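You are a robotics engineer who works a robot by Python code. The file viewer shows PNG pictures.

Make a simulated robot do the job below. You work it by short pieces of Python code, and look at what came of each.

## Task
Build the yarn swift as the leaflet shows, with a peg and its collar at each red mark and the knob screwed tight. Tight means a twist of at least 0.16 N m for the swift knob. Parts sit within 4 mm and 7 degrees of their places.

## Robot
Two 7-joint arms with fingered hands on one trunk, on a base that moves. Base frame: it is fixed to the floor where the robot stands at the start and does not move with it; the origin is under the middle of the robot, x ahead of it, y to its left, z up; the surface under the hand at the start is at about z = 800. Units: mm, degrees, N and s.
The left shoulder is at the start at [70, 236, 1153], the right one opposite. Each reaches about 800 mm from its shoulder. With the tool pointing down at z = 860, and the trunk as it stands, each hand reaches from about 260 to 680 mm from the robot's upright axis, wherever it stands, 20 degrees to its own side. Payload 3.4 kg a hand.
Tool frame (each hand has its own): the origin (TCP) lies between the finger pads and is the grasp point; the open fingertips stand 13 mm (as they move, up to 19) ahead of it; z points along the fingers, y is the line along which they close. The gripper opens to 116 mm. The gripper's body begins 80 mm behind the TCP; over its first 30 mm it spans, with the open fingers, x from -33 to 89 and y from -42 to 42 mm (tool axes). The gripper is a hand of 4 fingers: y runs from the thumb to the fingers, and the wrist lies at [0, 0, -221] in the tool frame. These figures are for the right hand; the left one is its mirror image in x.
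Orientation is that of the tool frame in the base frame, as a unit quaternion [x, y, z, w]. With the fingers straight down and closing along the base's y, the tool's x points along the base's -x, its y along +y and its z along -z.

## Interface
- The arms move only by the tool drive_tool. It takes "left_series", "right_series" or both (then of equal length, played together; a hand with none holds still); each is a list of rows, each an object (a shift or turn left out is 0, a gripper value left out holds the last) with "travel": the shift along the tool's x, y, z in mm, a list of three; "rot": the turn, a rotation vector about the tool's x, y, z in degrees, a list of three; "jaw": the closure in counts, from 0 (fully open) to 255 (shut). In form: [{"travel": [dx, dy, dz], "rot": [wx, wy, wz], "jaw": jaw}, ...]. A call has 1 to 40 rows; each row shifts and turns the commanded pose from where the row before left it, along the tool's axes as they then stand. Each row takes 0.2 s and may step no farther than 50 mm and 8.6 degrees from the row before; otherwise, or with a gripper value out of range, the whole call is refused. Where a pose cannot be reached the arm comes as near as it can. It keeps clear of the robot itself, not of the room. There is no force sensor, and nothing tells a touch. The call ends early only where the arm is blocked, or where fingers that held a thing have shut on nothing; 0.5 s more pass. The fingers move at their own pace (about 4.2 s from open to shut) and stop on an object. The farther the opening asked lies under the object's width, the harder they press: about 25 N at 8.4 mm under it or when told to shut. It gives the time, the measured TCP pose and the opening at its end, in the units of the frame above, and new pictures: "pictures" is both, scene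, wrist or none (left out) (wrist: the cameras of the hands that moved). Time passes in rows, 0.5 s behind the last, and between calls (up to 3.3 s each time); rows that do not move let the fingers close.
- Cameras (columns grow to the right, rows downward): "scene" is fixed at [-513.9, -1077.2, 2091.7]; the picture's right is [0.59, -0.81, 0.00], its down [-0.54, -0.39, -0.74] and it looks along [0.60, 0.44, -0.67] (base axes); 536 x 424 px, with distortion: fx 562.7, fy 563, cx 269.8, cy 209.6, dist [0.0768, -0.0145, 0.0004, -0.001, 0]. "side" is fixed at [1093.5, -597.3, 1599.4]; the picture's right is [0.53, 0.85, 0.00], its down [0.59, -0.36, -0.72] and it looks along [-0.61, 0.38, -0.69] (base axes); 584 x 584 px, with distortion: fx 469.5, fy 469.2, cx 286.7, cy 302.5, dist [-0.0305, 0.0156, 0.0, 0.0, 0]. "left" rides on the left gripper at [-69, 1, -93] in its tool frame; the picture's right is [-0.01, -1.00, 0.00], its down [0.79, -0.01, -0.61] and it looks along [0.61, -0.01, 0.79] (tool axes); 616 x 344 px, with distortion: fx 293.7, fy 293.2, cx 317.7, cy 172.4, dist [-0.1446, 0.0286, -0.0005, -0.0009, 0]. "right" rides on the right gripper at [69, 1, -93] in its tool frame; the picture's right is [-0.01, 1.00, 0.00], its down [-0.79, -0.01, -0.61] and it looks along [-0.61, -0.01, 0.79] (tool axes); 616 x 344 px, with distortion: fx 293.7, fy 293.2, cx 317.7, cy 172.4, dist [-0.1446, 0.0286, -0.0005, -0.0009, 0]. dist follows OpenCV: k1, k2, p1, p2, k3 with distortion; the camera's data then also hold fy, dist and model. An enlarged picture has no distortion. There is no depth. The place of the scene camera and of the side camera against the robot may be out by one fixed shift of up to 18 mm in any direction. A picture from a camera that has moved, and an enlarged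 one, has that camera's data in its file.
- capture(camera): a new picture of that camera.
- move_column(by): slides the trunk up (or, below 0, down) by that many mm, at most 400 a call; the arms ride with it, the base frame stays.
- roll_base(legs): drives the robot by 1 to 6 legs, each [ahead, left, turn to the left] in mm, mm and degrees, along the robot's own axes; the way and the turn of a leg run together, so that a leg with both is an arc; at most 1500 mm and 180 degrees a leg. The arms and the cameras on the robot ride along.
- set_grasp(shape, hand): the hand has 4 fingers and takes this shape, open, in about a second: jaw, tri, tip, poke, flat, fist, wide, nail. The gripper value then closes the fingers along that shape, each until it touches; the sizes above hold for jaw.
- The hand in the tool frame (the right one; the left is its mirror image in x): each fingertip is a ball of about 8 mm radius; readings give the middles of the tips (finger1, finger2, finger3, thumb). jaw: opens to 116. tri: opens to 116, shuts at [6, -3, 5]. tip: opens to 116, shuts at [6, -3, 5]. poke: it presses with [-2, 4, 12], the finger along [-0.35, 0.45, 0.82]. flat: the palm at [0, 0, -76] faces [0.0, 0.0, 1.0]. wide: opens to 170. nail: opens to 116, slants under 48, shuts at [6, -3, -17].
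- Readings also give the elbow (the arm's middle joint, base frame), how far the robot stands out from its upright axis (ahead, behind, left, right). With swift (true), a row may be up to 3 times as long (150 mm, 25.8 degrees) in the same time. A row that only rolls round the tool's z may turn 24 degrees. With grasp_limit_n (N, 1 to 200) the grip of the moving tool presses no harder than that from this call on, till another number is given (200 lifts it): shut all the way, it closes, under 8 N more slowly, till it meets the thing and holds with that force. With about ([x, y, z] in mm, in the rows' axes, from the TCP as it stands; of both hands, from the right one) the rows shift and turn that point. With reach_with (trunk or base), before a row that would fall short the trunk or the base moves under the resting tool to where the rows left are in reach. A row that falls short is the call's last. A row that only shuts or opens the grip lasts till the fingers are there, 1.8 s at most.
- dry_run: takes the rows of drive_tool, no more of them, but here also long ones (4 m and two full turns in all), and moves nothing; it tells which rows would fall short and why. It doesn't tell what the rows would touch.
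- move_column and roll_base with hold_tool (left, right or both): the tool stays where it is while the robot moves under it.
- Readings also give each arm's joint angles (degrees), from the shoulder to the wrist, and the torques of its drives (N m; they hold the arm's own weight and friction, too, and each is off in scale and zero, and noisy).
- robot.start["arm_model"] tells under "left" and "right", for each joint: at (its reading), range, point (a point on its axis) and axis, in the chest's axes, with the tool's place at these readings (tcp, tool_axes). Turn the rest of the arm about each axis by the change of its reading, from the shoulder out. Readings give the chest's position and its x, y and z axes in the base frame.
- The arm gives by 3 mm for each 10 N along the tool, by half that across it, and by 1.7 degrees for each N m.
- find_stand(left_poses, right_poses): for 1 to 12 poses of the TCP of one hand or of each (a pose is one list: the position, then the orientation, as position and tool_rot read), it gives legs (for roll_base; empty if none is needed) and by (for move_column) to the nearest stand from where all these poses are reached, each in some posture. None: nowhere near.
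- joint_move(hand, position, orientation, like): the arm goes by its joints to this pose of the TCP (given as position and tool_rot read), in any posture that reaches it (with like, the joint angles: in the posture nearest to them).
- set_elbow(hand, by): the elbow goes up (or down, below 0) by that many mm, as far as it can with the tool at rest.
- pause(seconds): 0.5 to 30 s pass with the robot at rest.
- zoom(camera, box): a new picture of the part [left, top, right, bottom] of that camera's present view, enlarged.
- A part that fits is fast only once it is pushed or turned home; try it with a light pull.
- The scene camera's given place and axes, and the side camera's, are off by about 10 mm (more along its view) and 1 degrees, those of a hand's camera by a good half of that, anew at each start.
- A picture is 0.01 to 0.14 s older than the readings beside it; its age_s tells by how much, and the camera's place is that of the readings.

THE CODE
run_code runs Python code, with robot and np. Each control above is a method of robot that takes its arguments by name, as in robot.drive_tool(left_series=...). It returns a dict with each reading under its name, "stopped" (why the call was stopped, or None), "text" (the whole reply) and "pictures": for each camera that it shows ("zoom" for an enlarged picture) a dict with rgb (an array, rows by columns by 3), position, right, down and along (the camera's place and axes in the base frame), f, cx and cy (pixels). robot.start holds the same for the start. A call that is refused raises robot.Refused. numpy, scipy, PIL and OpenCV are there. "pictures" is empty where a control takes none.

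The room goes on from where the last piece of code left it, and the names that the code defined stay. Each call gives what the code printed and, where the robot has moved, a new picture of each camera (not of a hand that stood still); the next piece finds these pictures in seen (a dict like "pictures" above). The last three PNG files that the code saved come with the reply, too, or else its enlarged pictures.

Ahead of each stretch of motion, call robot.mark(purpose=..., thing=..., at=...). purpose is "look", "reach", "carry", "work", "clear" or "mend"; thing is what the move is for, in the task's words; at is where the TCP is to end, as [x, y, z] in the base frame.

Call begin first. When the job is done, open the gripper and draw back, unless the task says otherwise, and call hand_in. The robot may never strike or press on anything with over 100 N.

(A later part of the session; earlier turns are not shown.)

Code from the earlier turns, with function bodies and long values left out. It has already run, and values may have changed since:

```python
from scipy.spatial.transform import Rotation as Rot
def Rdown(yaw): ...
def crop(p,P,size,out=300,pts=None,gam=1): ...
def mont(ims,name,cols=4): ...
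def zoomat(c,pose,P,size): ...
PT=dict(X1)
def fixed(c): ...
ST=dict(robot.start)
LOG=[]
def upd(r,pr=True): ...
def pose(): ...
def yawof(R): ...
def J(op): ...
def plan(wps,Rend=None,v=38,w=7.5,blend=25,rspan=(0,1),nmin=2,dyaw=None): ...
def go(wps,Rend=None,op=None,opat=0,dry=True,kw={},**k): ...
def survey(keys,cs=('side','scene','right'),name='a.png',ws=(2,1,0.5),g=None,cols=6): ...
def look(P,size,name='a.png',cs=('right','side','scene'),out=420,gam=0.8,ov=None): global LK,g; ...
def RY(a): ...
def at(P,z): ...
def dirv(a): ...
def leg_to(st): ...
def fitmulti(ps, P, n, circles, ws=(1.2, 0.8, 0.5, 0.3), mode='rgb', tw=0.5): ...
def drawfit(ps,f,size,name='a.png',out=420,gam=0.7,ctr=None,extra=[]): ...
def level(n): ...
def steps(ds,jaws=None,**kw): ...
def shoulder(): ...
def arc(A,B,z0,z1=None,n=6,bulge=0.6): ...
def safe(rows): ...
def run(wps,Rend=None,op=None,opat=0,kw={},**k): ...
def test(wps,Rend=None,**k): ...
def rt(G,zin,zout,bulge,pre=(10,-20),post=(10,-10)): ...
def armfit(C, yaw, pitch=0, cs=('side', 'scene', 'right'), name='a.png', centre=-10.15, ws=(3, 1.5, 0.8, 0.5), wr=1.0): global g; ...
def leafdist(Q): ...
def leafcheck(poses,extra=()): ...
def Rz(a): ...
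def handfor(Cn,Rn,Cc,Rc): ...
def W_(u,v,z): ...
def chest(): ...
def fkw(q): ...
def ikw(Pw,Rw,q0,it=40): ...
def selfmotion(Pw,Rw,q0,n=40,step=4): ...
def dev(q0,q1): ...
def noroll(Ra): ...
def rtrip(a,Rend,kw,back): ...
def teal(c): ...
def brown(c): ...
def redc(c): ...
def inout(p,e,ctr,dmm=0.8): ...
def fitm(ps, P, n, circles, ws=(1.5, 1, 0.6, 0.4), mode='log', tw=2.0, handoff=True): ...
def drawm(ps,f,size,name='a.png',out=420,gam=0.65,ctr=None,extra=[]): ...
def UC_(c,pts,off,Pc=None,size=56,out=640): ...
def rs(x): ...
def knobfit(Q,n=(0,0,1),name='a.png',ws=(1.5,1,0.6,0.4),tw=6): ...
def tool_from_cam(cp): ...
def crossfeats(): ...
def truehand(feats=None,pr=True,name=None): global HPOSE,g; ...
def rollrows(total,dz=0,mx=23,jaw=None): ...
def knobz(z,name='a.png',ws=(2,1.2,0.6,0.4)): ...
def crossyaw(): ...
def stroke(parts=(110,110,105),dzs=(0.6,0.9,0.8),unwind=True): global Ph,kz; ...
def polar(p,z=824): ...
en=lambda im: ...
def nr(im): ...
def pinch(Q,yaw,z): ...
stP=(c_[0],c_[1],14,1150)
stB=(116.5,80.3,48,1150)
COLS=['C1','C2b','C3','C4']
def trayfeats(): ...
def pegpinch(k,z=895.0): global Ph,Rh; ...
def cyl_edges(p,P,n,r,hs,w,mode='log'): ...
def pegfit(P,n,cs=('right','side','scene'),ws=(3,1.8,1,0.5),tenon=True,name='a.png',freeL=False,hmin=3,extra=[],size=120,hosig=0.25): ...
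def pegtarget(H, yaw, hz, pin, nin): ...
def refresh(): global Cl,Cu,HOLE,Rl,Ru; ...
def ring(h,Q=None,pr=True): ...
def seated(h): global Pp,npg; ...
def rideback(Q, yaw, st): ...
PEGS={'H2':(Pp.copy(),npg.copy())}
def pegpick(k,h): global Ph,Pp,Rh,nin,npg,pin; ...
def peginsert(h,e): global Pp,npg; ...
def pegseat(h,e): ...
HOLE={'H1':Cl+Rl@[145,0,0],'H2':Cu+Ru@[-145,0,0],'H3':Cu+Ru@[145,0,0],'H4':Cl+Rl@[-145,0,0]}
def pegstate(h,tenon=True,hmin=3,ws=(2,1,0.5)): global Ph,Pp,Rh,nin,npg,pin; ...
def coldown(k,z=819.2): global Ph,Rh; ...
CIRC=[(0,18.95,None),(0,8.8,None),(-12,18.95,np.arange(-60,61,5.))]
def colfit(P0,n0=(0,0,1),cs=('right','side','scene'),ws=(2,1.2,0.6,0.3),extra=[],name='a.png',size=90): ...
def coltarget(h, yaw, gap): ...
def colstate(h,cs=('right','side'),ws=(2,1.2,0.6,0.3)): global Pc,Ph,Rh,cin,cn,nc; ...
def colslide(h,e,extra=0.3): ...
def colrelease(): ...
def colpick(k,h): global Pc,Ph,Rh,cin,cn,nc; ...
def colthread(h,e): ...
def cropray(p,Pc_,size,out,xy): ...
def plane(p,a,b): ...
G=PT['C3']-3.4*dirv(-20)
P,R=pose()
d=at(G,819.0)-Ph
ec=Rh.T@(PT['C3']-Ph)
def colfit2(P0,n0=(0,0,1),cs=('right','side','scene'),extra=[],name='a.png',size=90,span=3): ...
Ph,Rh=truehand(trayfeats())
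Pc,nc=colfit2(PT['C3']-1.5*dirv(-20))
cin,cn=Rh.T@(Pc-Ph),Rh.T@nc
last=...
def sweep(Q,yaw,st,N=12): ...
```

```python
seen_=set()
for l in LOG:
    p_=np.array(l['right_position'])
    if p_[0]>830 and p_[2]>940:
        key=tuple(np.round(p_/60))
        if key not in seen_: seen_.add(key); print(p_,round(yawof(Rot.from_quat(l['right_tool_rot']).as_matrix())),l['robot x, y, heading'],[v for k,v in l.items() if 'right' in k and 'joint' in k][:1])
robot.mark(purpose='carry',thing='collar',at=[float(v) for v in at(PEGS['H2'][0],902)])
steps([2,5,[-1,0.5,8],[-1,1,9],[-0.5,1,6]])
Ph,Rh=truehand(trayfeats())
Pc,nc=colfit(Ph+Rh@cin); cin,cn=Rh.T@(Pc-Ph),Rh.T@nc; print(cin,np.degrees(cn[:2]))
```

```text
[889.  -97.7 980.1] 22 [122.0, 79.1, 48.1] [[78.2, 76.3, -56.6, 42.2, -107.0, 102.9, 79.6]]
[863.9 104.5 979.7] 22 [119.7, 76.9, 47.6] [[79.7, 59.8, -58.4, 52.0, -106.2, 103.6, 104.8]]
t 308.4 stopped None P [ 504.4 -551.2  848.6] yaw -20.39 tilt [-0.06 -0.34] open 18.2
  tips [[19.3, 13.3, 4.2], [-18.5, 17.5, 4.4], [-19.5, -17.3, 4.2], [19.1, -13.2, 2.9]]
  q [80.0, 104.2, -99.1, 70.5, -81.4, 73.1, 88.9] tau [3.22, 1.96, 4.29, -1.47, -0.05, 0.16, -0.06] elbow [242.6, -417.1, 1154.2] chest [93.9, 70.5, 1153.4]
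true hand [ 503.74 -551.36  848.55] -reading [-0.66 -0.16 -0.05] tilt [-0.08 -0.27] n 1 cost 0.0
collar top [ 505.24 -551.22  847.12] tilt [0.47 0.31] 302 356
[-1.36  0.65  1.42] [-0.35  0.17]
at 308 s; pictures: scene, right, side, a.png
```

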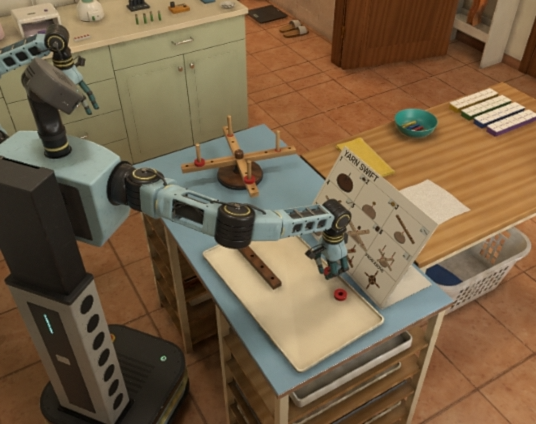

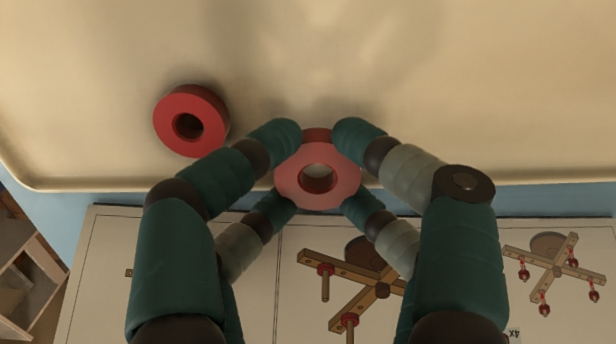

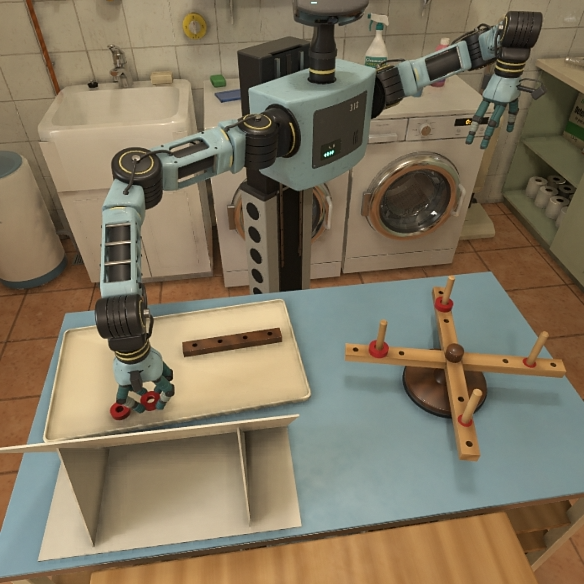

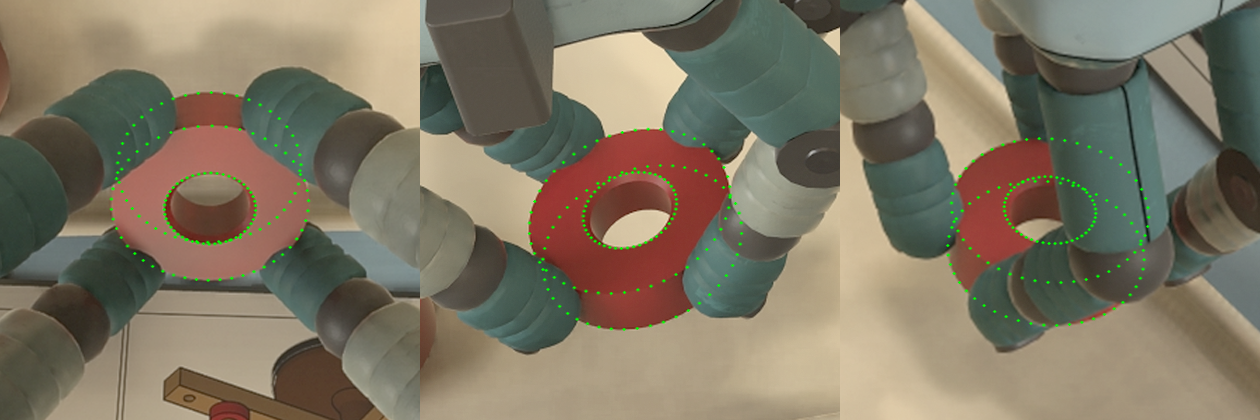

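```python
P,R=pose(); Q=np.array([528,-492,1010.])
assert leafcheck(sweep(Q,-20,stB))>35
run([Q],Rdown(-20))
upd(robot.roll_base(legs=[leg_to(stB)])); print(ST['robot x, y, heading'])
assert ST['stopped'] is None and 14<ST['right_opening']<24
Pt,Rt=coltarget('H2',14,5)
run([at(Pt,1005),Pt],Rt,blend=14,v=30)
e=colstate('H2',cs=('right','side','scene'))
```

```text
leaflet clearance 46
7 rows ok
t 310.2 stopped None P [ 528.5 -492.7 1009.9] yaw -19.81 tilt [0.27 0.19] open 18.2
  tips [[19.3, 13.3, 4.2], [-18.5, 17.5, 4.4], [-19.5, -17.3, 4.2], [19.1, -13.2, 2.9]]
  q [85.2, 105.1, -72.6, 81.9, -90.3, 102.4, 100.5] tau [3.93, 0.38, 4.7, -0.51, -0.04, 0.15, -0.07] elbow [236.9, -415.1, 1164.1] chest [94.0, 70.6, 1153.9]
t 312.6 stopped None P [ 791.3 -146.2 1009.2] yaw 13.89 tilt [-0.03  0.23] open 17.0
  tips [[19.3, 13.3, 4.2], [-18.5, 17.5, 4.4], [-19.5, -17.3, 4.2], [19.1, -13.2, 4.1]]
  q [85.2, 105.0, -72.6, 82.0, -90.3, 102.5, 100.6] tau [3.59, 1.25, 4.51, -0.1, -0.03, 0.1, -0.04] elbow [506.6, -245.2, 1162.6] chest [120.0, 80.6, 1153.9]
[118.4, 75.9, 47.3]
6 rows ok
t 314.2 stopped None P [ 870.2 -104.6  991.8] yaw 13.89 tilt [0.19 0.37] open 17.0
  tips [[19.3, 13.3, 4.2], [-18.5, 17.5, 4.4], [-19.5, -17.3, 4.2], [19.1, -13.2, 4.1]]
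  q [83.3, 84.1, -68.4, 55.4, -98.9, 101.4, 93.7] tau [7.97, 1.24, 3.46, 0.58, 0.03, 0.03, 0.01] elbow [572.6, -171.5, 1158.2] chest [120.1, 80.5, 1153.9]
true hand [ 868.86 -106.2   992.74] -reading [-1.34 -1.6   0.94] tilt [0.23 0.4 ] n 5 cost 6.4
collar top [ 870.48 -105.08  990.95] tilt [-0.27 -1.16] 248 330
  underside - peg top [-0.65 -1.28  6.71] in hand [-1.83  0.69  1.8 ] [ 0.23 -0.73]
at 314 s; pictures: scene, right, left, side, a.png
```

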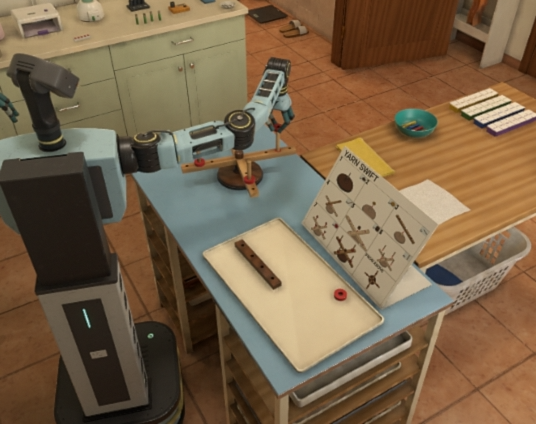

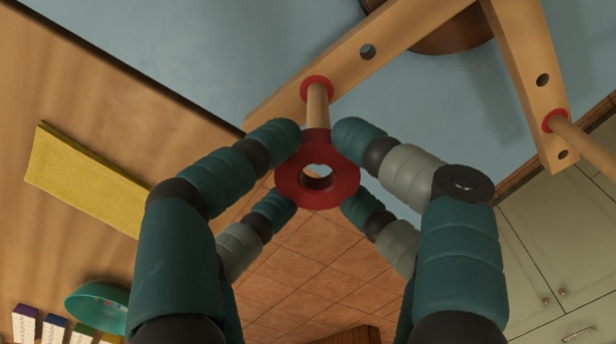

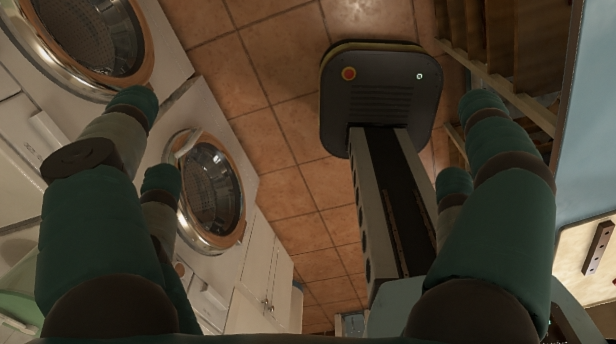

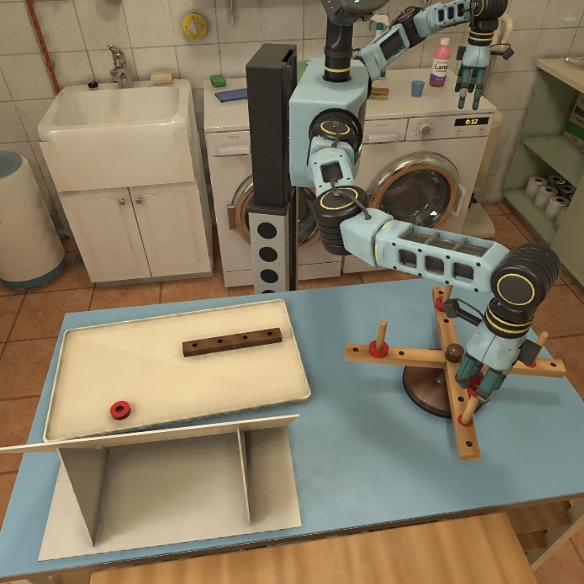

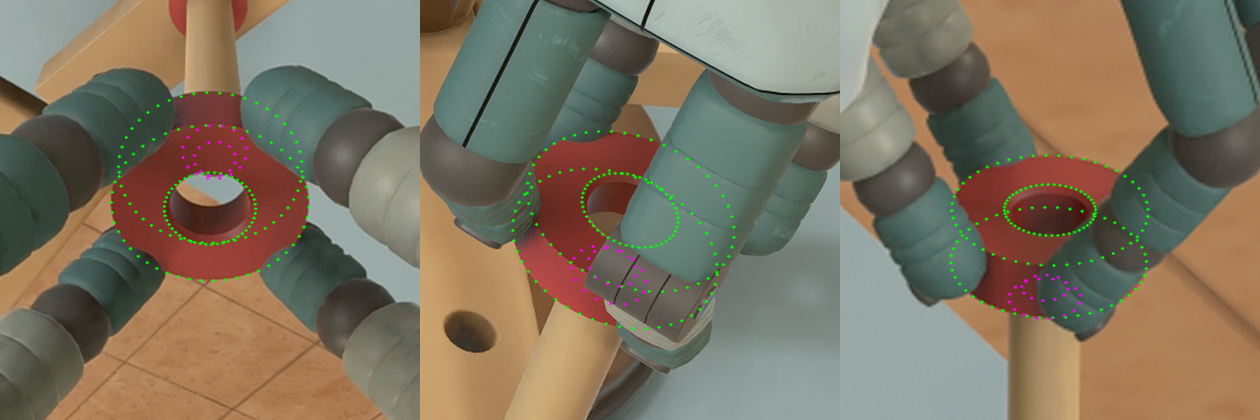

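```python
assert test([at(pose()[0],900)])
e,ok=colthread('H2',e); print(ok)
```

```text
4 every row is in reach
t 315.9 stopped None P [ 873.  -103.7  967.8] yaw 13.89 tilt [0.3  0.38] open 17.0
  tips [[19.3, 13.3, 4.2], [-18.5, 17.5, 4.4], [-19.5, -17.3, 4.2], [19.1, -13.2, 4.1]]
  q [79.7, 84.6, -69.9, 55.9, -96.1, 97.1, 94.2] tau [7.97, 1.96, 3.51, 0.44, 0.01, -0.01, 0.0] elbow [571.1, -168.9, 1153.7] chest [120.2, 80.6, 1153.9]
true hand [ 870.99 -104.39  968.22] -reading [-2.01 -0.69  0.42] tilt [0.29 0.45] n 5 cost 5.1
collar top [ 872.38 -103.27  966.74] tilt [ 0.3  -0.61] 157 209
  underside - peg top [  1.13   0.41 -17.51] in hand [-1.61  0.74  1.5 ] [-0.53 -0.3 ]
t 318.2 stopped None P [ 869.9 -104.1  900.1] yaw 13.89 tilt [0.3  0.38] open 17.0
  tips [[19.3, 13.3, 4.2], [-18.5, 17.5, 4.4], [-19.5, -17.3, 4.2], [19.1, -13.2, 4.1]]
  q [70.5, 85.3, -74.3, 56.7, -89.0, 85.5, 94.6] tau [7.65, 3.57, 3.64, -0.19, 0.04, 0.0, 0.01] elbow [569.5, -174.0, 1144.6] chest [120.1, 80.6, 1153.9]
true hand [ 869.56 -105.06  901.51] -reading [-0.34 -0.96  1.41] tilt [0.33 0.35] n 2 cost 2.7
collar top [ 871.27 -103.95  899.67] tilt [ 0.14 -0.91] 134 172
  underside - peg top [  0.06  -0.2  -84.58] in hand [-1.92  0.66  1.86] [-0.32 -0.66]
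True
at 318 s; pictures: scene, right, side, a.png
```

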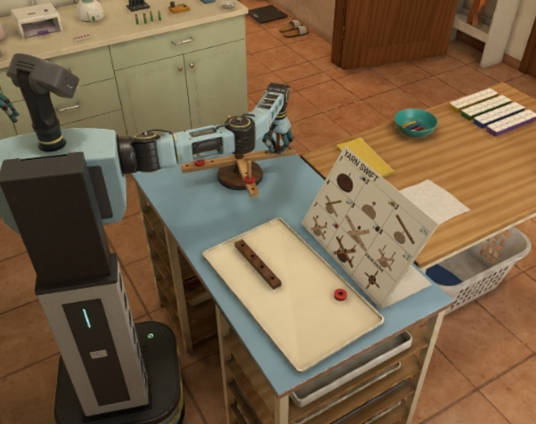

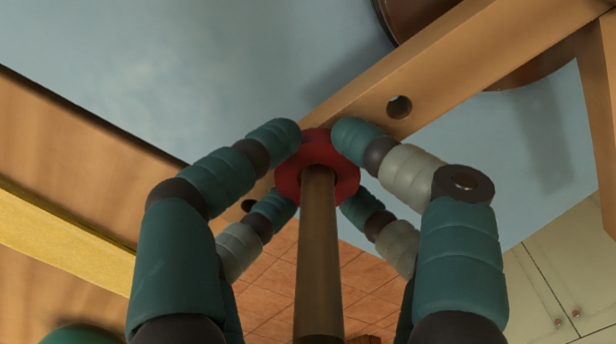

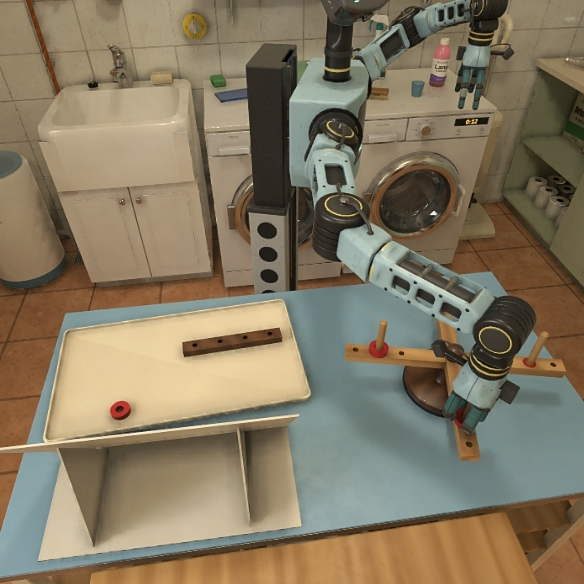

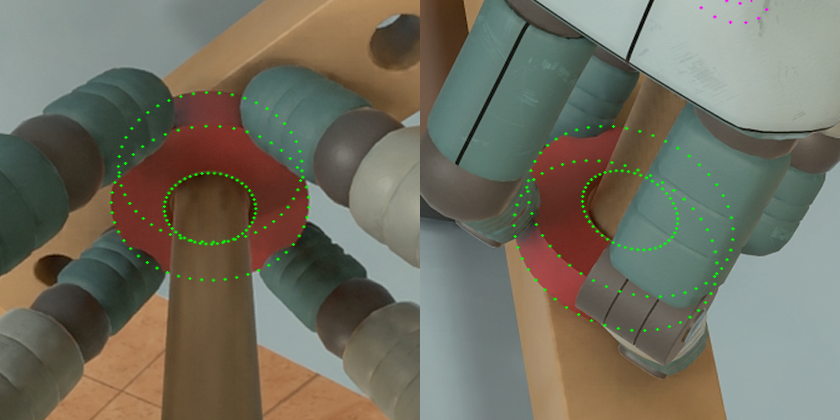

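```python
P,R=pose(); Q=np.array([788,-156,1012.])
wps=[at(P,1016),Q]
assert leafcheck(sweep(Q,12,stP))>35 and test(wps,Rdown(12),blend=20,rspan=(0.5,1))
colrelease(); P,R=pose(); wps[0]=at(P,1016)
assert ST['right_opening']>30
robot.mark(purpose='reach',thing='collar',at=[float(v) for v in at(PT['C4'],819)])
run(wps,Rdown(12),blend=20,rspan=(0.5,1))
upd(robot.roll_base(legs=[leg_to(stP)])); print(ST['robot x, y, heading'])
assert ST['stopped'] is None
colfit(PEGS['H2'][0]+[0,0,12],cs=('side','scene'),name='b.png')
sv=survey(['C4'],cs=('side','scene'),name=None)
Q=at(PT['C4'],848); wps=[at(Q,885),Q]
assert leafcheck(plan(wps,Rdown(-22)))>25
run(wps,Rdown(-22))
Ph,Rh=truehand(trayfeats())
for h in HOLE: PEGS[h]=pegfit(PEGS[h][0],[0,0,1],cs=('side','scene'),tenon=False,name=None,hmin=20 if h!='H1' else 3)
```

```text
leaflet clearance 47
8 every row is in reach
t 320.3 stopped None P [ 868.8 -104.7  903.9] yaw 13.89 tilt [0.3  0.38] open 38.1
  tips [[19.8, 27.4, 4.5], [-19.3, 27.6, 3.7], [-18.8, -27.7, 4.1], [19.3, -26.8, 5.4]]
  q [70.8, 85.5, -74.1, 56.8, -89.2, 85.9, 94.6] tau [8.33, 3.0, 3.66, -0.57, -0.03, 0.08, -0.04] elbow [571.9, -173.6, 1143.8] chest [120.2, 80.6, 1153.9]
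8 rows ok
t 322.5 stopped None P [ 789.1 -154.9 1011.7] yaw 12.40 tilt [ 0.13 -0.1 ] open 37.2
  tips [[19.8, 27.4, 4.5], [-19.3, 27.6, 3.7], [-18.6, -27.1, 3.9], [19.3, -26.8, 5.4]]
  q [84.7, 105.9, -72.0, 82.0, -90.6, 102.8, 101.2] tau [2.67, 0.88, 4.57, -0.03, 0.03, 0.14, -0.04] elbow [505.5, -245.9, 1167.8] chest [119.8, 80.3, 1153.9]
t 324.9 stopped None P [ 520.7 -501.  1013.3] yaw -22.01 tilt [0. 0.] open 37.2
  tips [[19.8, 27.4, 4.5], [-19.3, 27.6, 3.7], [-18.6, -27.1, 3.9], [19.3, -26.8, 5.4]]
  q [84.7, 105.9, -71.9, 81.8, -90.5, 102.9, 101.5] tau [2.65, 0.35, 4.38, -0.34, -0.05, 0.08, 0.0] elbow [232.6, -414.3, 1164.5] chest [96.2, 68.4, 1152.3]
[98.5, 69.7, 13.6]
collar top [ 870.28 -103.98  900.16] tilt [-0.04 -0.04] 272 283
side C4 [-0.07  0.02  0.  ] r 18.99 n 72 
scene C4 [-0.04  0.05  0.  ] r 18.97 n 72 
leaflet clearance 55
8 rows ok
t 326.9 stopped None P [ 469.7 -611.4  847.8] yaw -22.01 tilt [0. 0.] open 37.2
  tips [[19.8, 27.4, 4.5], [-19.3, 27.6, 3.7], [-18.6, -27.1, 3.9], [19.3, -26.8, 5.4]]
  q [77.5, 102.5, -101.2, 56.3, -74.2, 72.1, 76.5] tau [1.01, 2.1, 3.19, -1.86, -0.04, -0.02, 0.05] elbow [249.2, -419.1, 1155.2] chest [96.2, 68.3, 1152.4]
true hand [ 470.6  -610.23  847.26] -reading [ 0.9   1.17 -0.54] tilt [ 0.   -0.02] n 1 cost 1.6
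peg shoulder [846.37  99.5  888.35] tilt [-0.01 -0.09] ho [0. 0. 0.] L 14.5 {'side': 108, 'scene': 91}
peg shoulder [ 870.73 -104.55  888.14] tilt [-0.11  0.13] ho [0. 0. 0.] L 14.5 {'side': 68, 'scene': 66}
peg shoulder [643.08  74.72 888.23] tilt [-0.05  0.12] ho [0. 0. 0.] L 14.5 {'side': 70, 'scene': 74}
peg shoulder [ 667.6  -129.4   888.18] tilt [-0.07  0.08] ho [0. 0. 0.] L 14.5 {'side': 73, 'scene': 66}
at 327 s; pictures: scene, right, left, side, b.png
```

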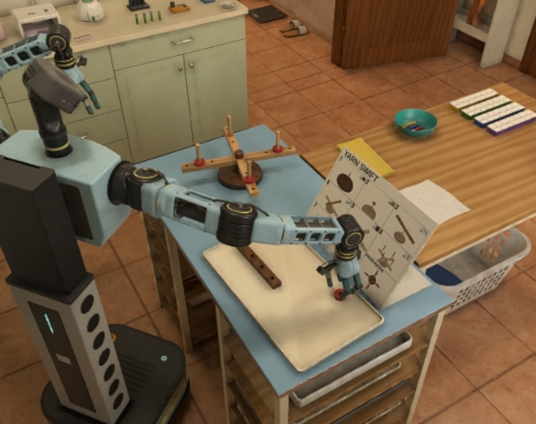

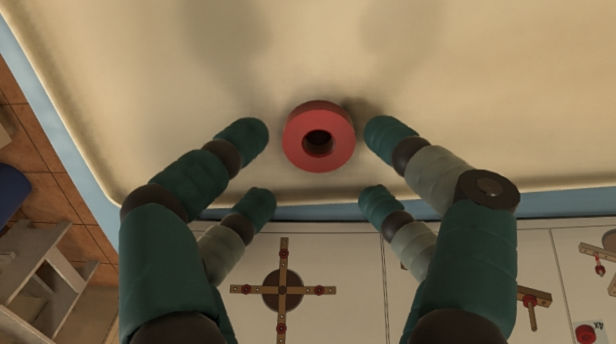

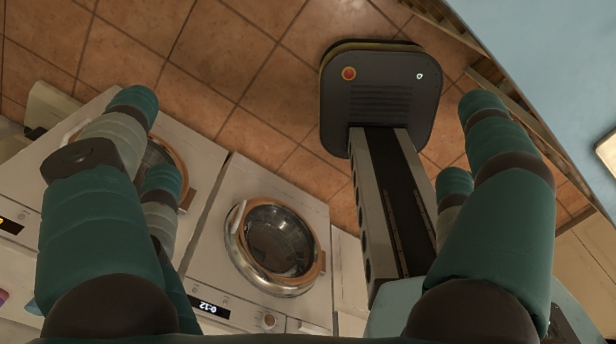

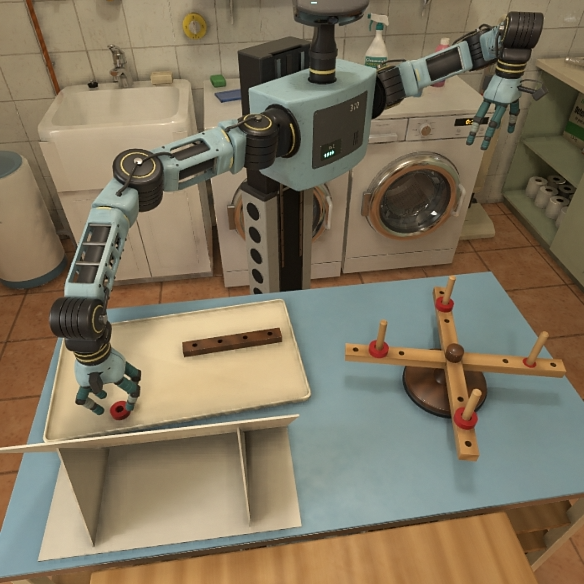

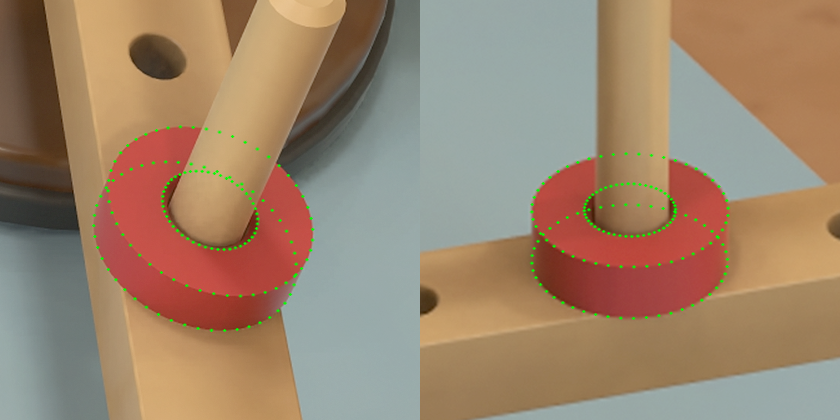

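```python
NOF=[(np.array([0,0,3000.]),1,'rgb',0)]
ec=coldown('C4'); ok=False
if np.hypot(ec[0],ec[1])<3 and -0.5<ec[2]<4.5:
    upd(robot.drive_tool(right_series=[{'jaw':255,'travel':[float(ec[0]*0.7),float(ec[1]*0.7),float(ec[2]-1.4)]},{'jaw':255}],grasp_limit_n=7))
    COLS.remove('C4'); Ph,Rh=truehand(NOF)
    Pc,nc=colfit2(PT['C4']); cin,cn=Rh.T@(Pc-Ph),Rh.T@nc; print(cin,np.degrees(cn[:2]))
    if np.hypot(*cin[:2])<5 and -1<cin[2]<2.8 and np.hypot(*cn[:2])<0.06:
        robot.mark(purpose='carry',thing='collar',at=[float(v) for v in at(PEGS['H1'][0],902)])
        steps([2,5,[0,1,8],[0,2,9],[0,2,6]])
        Ph,Rh=truehand(NOF); Pc,nc=colfit2(Ph+Rh@cin,span=2); cin,cn=Rh.T@(Pc-Ph),Rh.T@nc; print(cin,np.degrees(cn[:2])); ok=True
print(ok)
```

```text
true hand [ 470.6  -610.23  847.26] -reading [ 0.9   1.17 -0.54] tilt [ 0.   -0.02] n 1 cost 1.6
t 328.3 stopped None P [ 473.4 -607.6  819. ] yaw -22.01 tilt [0. 0.] open 37.2
  tips [[19.8, 27.4, 4.5], [-19.3, 27.6, 3.7], [-18.6, -27.1, 3.9], [19.3, -26.8, 5.4]]
  q [76.0, 99.7, -106.7, 54.0, -69.0, 67.2, 75.1] tau [1.6, 2.12, 2.82, -2.55, 0.01, 0.0, -0.08] elbow [259.3, -415.5, 1150.1] chest [96.2, 68.4, 1152.3]
true hand [ 473.12 -608.52  818.95] -reading [-0.28 -0.92 -0.05] tilt [-0.03 -0.04] n 1 cost 0.7
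collar top in tool [ 0.97 -0.87  1.79]
t 329.4 stopped None P [ 471.9 -609.   818.6] yaw -22.01 tilt [-0.13 -0.09] open 13.4
  tips [[19.0, 16.2, 4.6], [-19.4, 21.2, 5.1], [-19.2, -19.1, 4.4], [19.3, -13.0, 5.7]]
  q [76.0, 99.8, -106.7, 54.1, -69.0, 67.1, 75.1] tau [2.43, 2.43, 3.2, -2.48, 0.02, 0.13, -0.02] elbow [259.7, -415.7, 1148.8] chest [96.1, 68.4, 1152.4]
true hand [ 471.74 -608.44  818.47] -reading [-0.16  0.56 -0.13] tilt [-0.1  -0.07] n 0 cost 0.0
collar top [ 473.17 -608.49  817.17] tilt [0.32 0.02] 245 370
[-1.35  0.48  1.3 ] [-0.23  0.03]
t 330.9 stopped None P [ 471.4 -604.1  849.2] yaw -22.01 tilt [-0.13 -0.09] open 10.6
  tips [[18.7, 12.5, 3.0], [-19.4, 21.2, 5.1], [-19.1, -17.3, 3.1], [18.8, -6.3, 5.3]]
  q [76.7, 103.8, -99.3, 59.2, -75.6, 72.6, 78.4] tau [1.12, 2.76, 3.84, -1.85, -0.05, 0.15, 0.02] elbow [245.3, -418.2, 1157.2] chest [95.9, 69.4, 1149.9]
true hand [ 471.88 -604.64  848.49] -reading [ 0.48 -0.54 -0.71] tilt [-0.06 -0.13] n 0 cost 0.0
collar top [ 475.9  -603.28  846.39] tilt [ 0.81 -0.62] 198 334
[-3.22  2.78  2.09] [-0.98 -0.42]
True
at 331 s; pictures: scene, right, side, a.png
```

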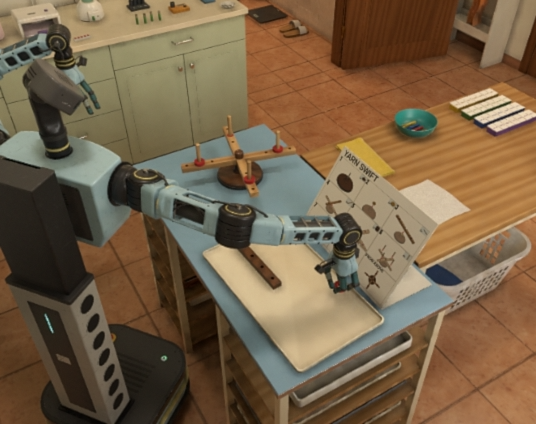

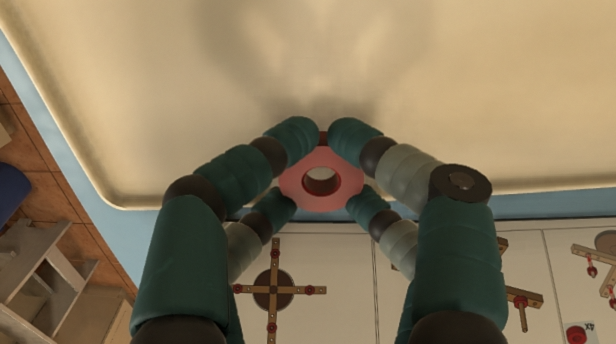

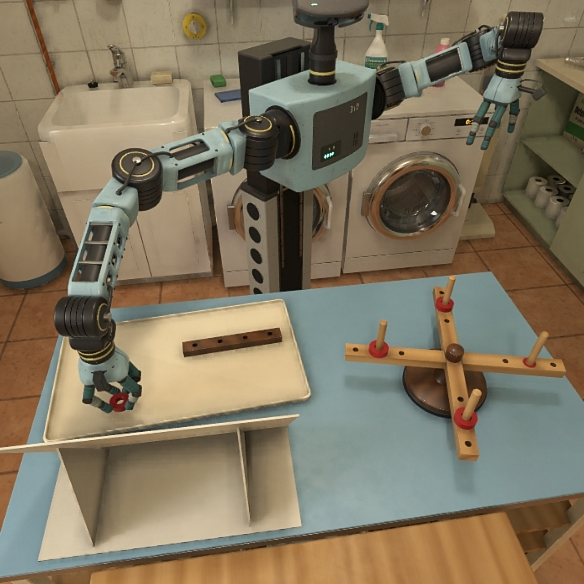

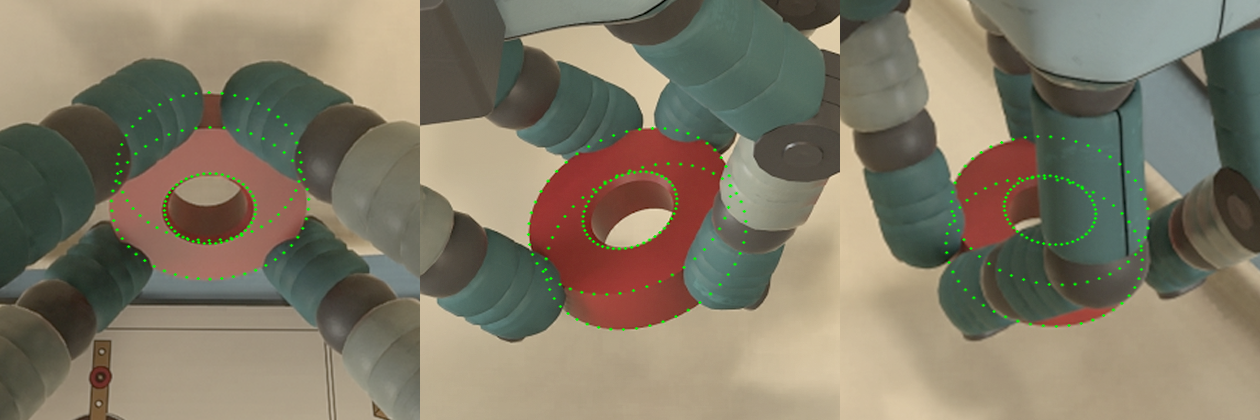

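```python
def colinhand():
    Ph_,Rh_=truehand(NOF,pr=False); P_,n_=colfit2(Ph_+Rh_@cin,Rh_@cn,cs=('right',),span=1.5,name='b.png')
    print('  hand-cam only: in hand',Rh_.T@(P_-Ph_),np.degrees((Rh_.T@n_)[:2])); return Rh_.T@(P_-Ph_)
a_=colinhand()
upd(robot.pause(seconds=1.0))
b_=colinhand(); print(b_-a_)
```

```text
collar top [ 475.86 -603.7   846.59] tilt [ 1.25 -0.14] 92 120
  hand-cam only: in hand [-3.34  2.38  1.9 ] [-1.21  0.19]
t 331.9 stopped None P [ 471.6 -604.   849.2] yaw -22.01 tilt [-0.13 -0.09] open 10.6
  tips [[18.7, 12.5, 3.0], [-19.4, 21.2, 5.1], [-19.1, -17.3, 3.1], [18.8, -6.3, 5.3]]
  q [76.7, 103.8, -99.2, 59.2, -75.5, 72.7, 78.4] tau [1.45, 2.21, 3.62, -1.89, -0.07, 0.07, -0.01] elbow [245.3, -418.2, 1157.2] chest [96.0, 69.3, 1149.9]
collar top [ 475.98 -603.7   846.63] tilt [ 1.33 -0.57] 91 115
  hand-cam only: in hand [-3.34  2.29  1.85] [-1.44 -0.15]
[-0.   -0.09 -0.04]
at 332 s; pictures: scene, side, b.png
```

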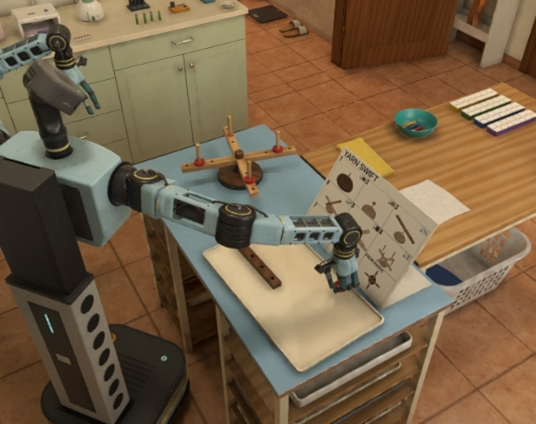

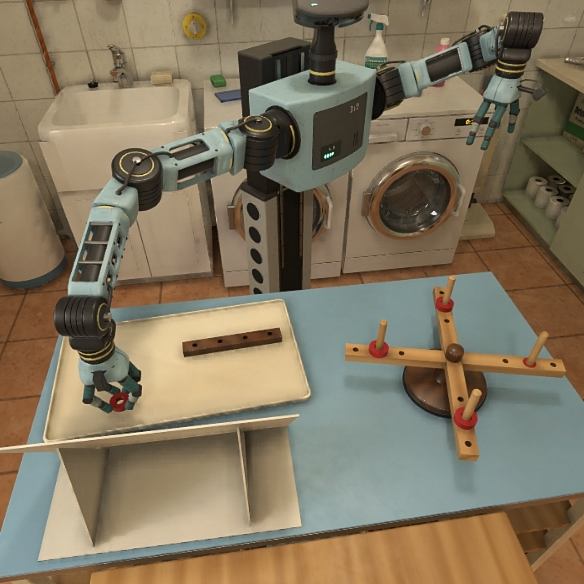

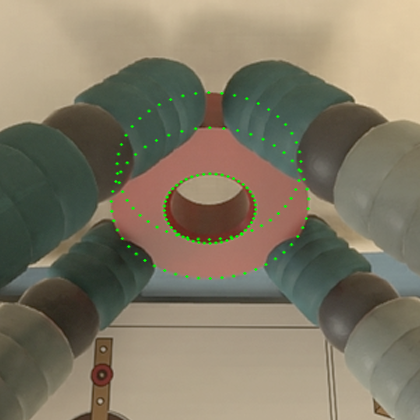

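```python
cin=b_.copy()
P,R=pose(); Q=np.array([672,-330,1008.]); yw=-14
wps=[[500,-545,915],Q]
assert leafcheck(sweep(Q,yw,stB))>35 and leafcheck(plan(wps,Rdown(yw)))>35
run(wps,Rdown(yw),v=34,blend=40)
b_=colinhand()
if np.linalg.norm(b_-cin)<1.0:
    upd(robot.roll_base(legs=[leg_to(stB)])); print(ST['robot x, y, heading'])
    assert ST['stopped'] is None
    Pt,Rt=coltarget('H1',20,5)
    run([at(Pt,1003),Pt],Rt,blend=12,v=26)
    e=colstate('H1',cs=('right','side'))
```

```text
leaflet clearance 62
leaflet clearance 61
14 rows ok
t 335.3 stopped None P [ 670.9 -329.7 1007.2] yaw -14.01 tilt [ 0.34 -0.04] open 10.6
  tips [[18.7, 12.5, 3.0], [-19.4, 21.2, 5.1], [-19.1, -17.3, 3.1], [18.8, -6.3, 5.3]]
  q [90.1, 74.4, -75.8, 74.6, -94.0, 103.3, 117.2] tau [13.13, -0.6, 4.54, -0.15, -0.1, 0.06, -0.07] elbow [370.8, -368.5, 1160.5] chest [95.8, 69.4, 1152.5]
collar top [ 675.08 -328.83 1004.97] tilt [ 1.42 -0.85] 90 112
  hand-cam only: in hand [-3.42  2.28  1.83] [-1.95 -0.4 ]
t 337.5 stopped None P [ 815.6   81.1 1008.3] yaw 20.62 tilt [0.32 0.17] open 10.6
  tips [[18.7, 12.5, 3.0], [-19.4, 21.2, 5.1], [-19.1, -17.3, 3.1], [18.8, -6.3, 5.3]]
  q [90.1, 74.4, -75.8, 74.5, -94.0, 103.3, 117.2] tau [11.84, -0.65, 4.34, -0.13, -0.04, -0.04, -0.09] elbow [592.3, -124.6, 1162.9] chest [115.4, 81.7, 1154.0]
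[111.9, 81.1, 48.3]
2 rows ok
t 338.4 stopped None P [842.2  93.5 989.6] yaw 20.04 tilt [0.79 0.14] open 10.6
  tips [[18.7, 12.5, 3.0], [-19.4, 21.2, 5.1], [-19.1, -17.3, 3.1], [18.8, -6.3, 5.3]]
  q [88.9, 68.1, -76.5, 64.3, -96.4, 100.3, 113.5] tau [13.42, 0.18, 3.91, 0.44, -0.11, -0.02, 0.03] elbow [601.2, -91.2, 1153.2] chest [115.4, 82.0, 1154.0]
true hand [841.64  94.08 989.52] -reading [-0.56  0.58 -0.08] tilt [0.78 0.13] n 4 cost 6.4
collar top [844.3   97.48 987.46] tilt [1.04 0.02] 190 228
  underside - peg top [-2.27 -1.88  3.11] in hand [-3.64  2.27  2.1 ] [-1.75 -0.49]
at 338 s; pictures: scene, right, left, side, b.png, a.png
```

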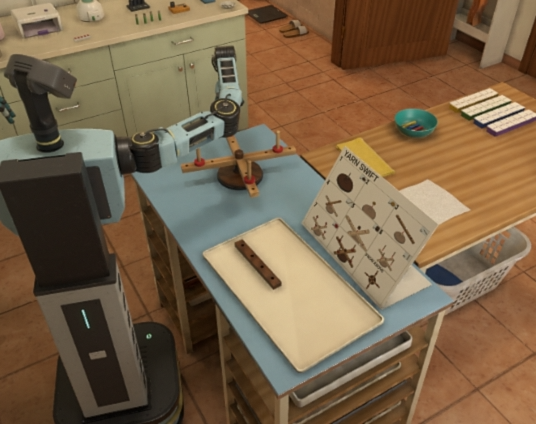

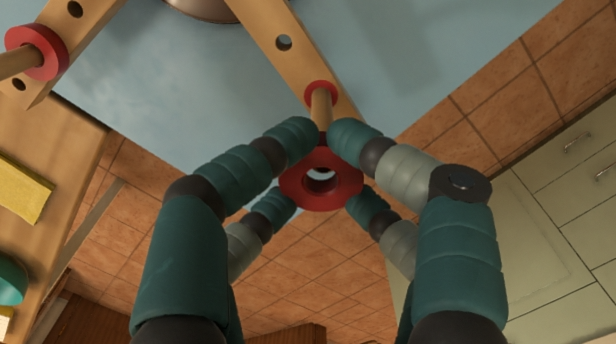

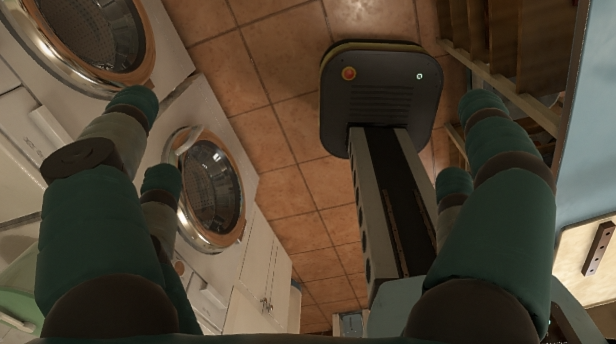

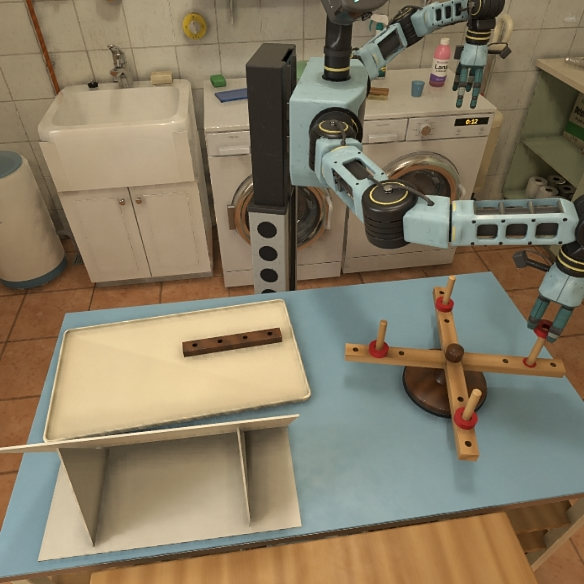

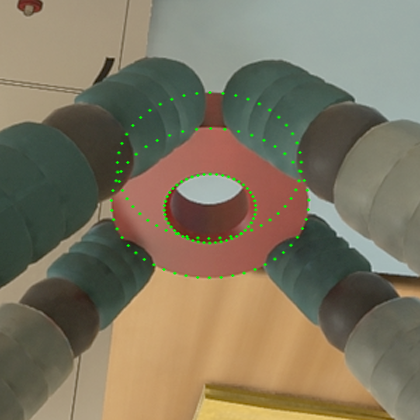

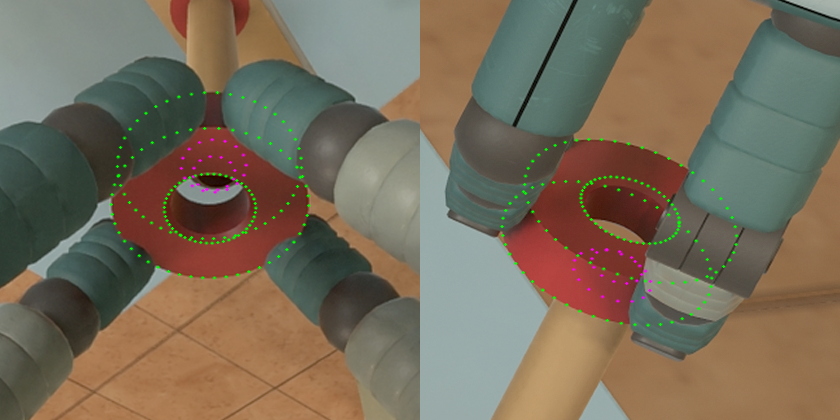

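```python
assert test([at(pose()[0],900)])
z0=cin[2]
steps([[-e[0]*0.55,-e[1]*0.55,-0.7],[-e[0]*0.22,-e[1]*0.22,-1.0],-2,-3,-4,-5,-5])
e=colstate('H1'); ok=False
if e[2]<-12 and abs(cin[2]-z0)<2 and np.hypot(*e[:2])<3:
    e=colslide('H1',e,extra=-0.4); ok=True
print(ok)
```

```text
4 every row is in reach
t 340.3 stopped None P [844.2  95.3 968.8] yaw 19.92 tilt [0.9  0.16] open 10.6
  tips [[18.7, 12.5, 3.0], [-19.4, 21.2, 5.1], [-19.1, -17.3, 3.1], [18.8, -6.3, 5.3]]
  q [86.5, 68.0, -76.9, 63.9, -96.1, 97.4, 113.3] tau [13.64, -0.41, 3.98, -0.11, -0.05, -0.07, 0.01] elbow [602.0, -88.8, 1154.7] chest [115.6, 82.2, 1154.0]
true hand [844.64  95.34 969.31] -reading [0.44 0.04 0.51] tilt [0.94 0.07] n 3 cost 2.2
collar top [847.25  98.75 967.22] tilt [0.71 0.03] 178 229
  underside - peg top [  0.75  -0.62 -17.12] in hand [-3.59  2.31  2.13] [-1.58 -0.48]
t 342.5 stopped None P [843.2  95.9 903.5] yaw 19.92 tilt [0.9  0.16] open 10.6
  tips [[18.7, 12.5, 3.0], [-19.4, 21.2, 5.1], [-19.1, -17.3, 3.1], [18.8, -6.3, 5.3]]
  q [78.5, 68.3, -78.3, 64.4, -94.8, 88.2, 113.7] tau [13.48, 1.76, 4.15, 0.21, 0.0, -0.06, -0.02] elbow [595.9, -95.7, 1133.5] chest [114.3, 83.6, 1152.9]
true hand [844.04  96.02 903.64] -reading [0.84 0.12 0.14] tilt [0.88 0.15] n 1 cost 0.0
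collar top [846.64  99.38 901.52] tilt [ 0.56 -0.31] 146 203
  underside - peg top [  0.18   0.09 -82.83] in hand [-3.56  2.28  2.17] [-1.3  -0.64]
True
at 343 s; pictures: scene, right, side, a.png
```

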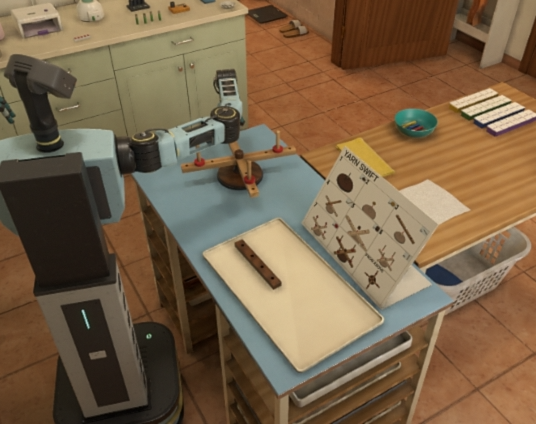

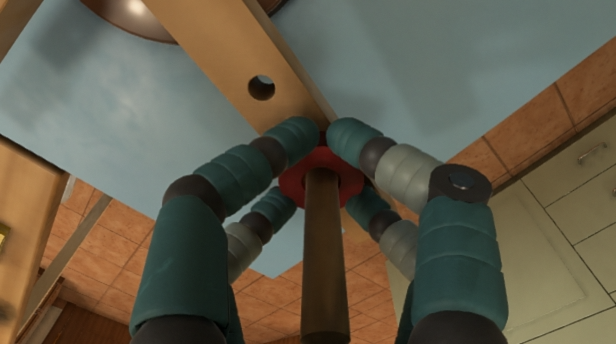

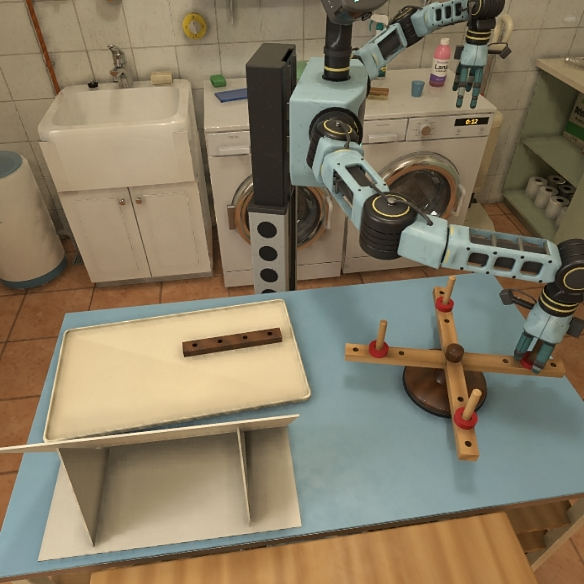

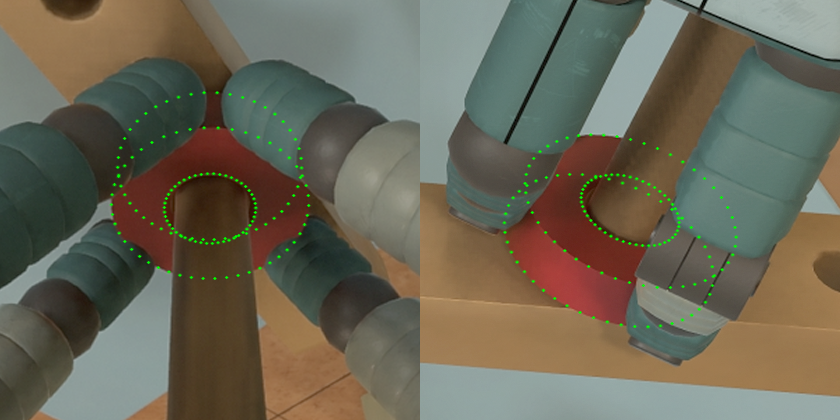

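```python
P,R=pose(); Q=np.array([730,190,1075.])
wps=[at(P,1030),Q]
assert test(wps,Rdown(24),blend=28,rspan=(0.45,1))
robot.mark(purpose='clear',thing='collar',at=[float(v) for v in Q])
steps([-0.8,0,0.6,0],[None,J(38),None,J(38)])
assert ST['right_opening']>30
P,R=pose(); wps[0]=at(P,1030)
run(wps,Rdown(24),blend=28,rspan=(0.45,1),op=80,opat=1)
ims=[]
for c in ('side','scene'):
    p=zoomat(c,fixed(c),[756.6,-14.7,890],480); ims.append(crop(p,np.array([756.6,-14.7,890]),470,640))
mont(ims,'b.png',2)
RES={}
for h in HOLE:
    print(h); PEGS[h]=pegfit(PEGS[h][0],[0,0,1],cs=('side','scene'),tenon=False,name=None,hmin=20)
    RES[h]=colfit(PEGS[h][0]+[0,0,12],cs=('side','scene'),name='a.png' if h=='H1' else None)
    print('  radius %.1f'%np.linalg.norm((PEGS[h][0]-[756.6,-14.7,0])[:2]),'collar-peg',RES[h][0]-PEGS[h][0])
```

```text
10 every row is in reach
t 344.2 stopped None P [845.4  96.  904.6] yaw 20.04 tilt [0.9  0.16] open 38.6
  tips [[19.1, 26.8, 3.9], [-18.8, 26.9, 4.0], [-18.8, -27.5, 5.2], [18.5, -26.2, 6.0]]
  q [78.5, 68.2, -78.3, 64.1, -94.9, 88.2, 113.5] tau [14.74, 1.02, 4.29, -0.15, -0.06, 0.15, -0.09] elbow [597.7, -93.3, 1133.9] chest [114.2, 83.6, 1152.9]
10 rows ok
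t 346.6 stopped None P [ 730.2  193.1 1073.9] yaw 23.77 tilt [ 0.38 -0.15] open 80.3
  tips [[19.5, 48.2, 4.5], [-19.0, 47.8, 4.7], [-18.5, -48.1, 5.7], [18.3, -47.9, 6.0]]
  q [96.2, 61.4, -72.6, 83.1, -90.1, 112.9, 136.3] tau [15.29, -1.21, 4.35, -0.53, -0.01, 0.17, 0.01] elbow [604.5, -64.2, 1182.1] chest [114.0, 83.9, 1153.0]
H1
peg shoulder [846.93  97.92 888.15] tilt [-0.07  0.15] ho [0. 0. 0.] L 14.5 {'side': 75, 'scene': 45}
collar top [846.7   97.51 900.16] tilt [ 0.08 -0.18] 272 296
  radius 144.4 collar-peg [-0.23 -0.42 12.01]
H2
peg shoulder [ 870.68 -104.58  888.16] tilt [-0.11  0.13] ho [0. 0. 0.] L 14.5 {'side': 67, 'scene': 68}
collar top [ 870.3  -103.98  900.14] tilt [-0.02 -0.05] 271 287
  radius 145.2 collar-peg [-0.38  0.6  11.98]
H3
peg shoulder [643.08  74.66 888.25] tilt [-0.03  0.14] ho [0. 0. 0.] L 14.5 {'side': 69, 'scene': 74}
collar top [643.07  74.21 900.16] tilt [ 0.08 -0.09] 269 283
  radius 144.5 collar-peg [-0.01 -0.45 11.91]
H4
peg shoulder [ 667.12 -128.99  888.19] tilt [-0.1   0.08] ho [0. 0. 0.] L 14.5 {'side': 72, 'scene': 69}
collar top [ 666.34 -128.86  900.2 ] tilt [-0.08 -0.06] 277 286
  radius 145.2 collar-peg [-0.78  0.13 12.01]
at 347 s; pictures: scene, right, side, b.png, a.png
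```

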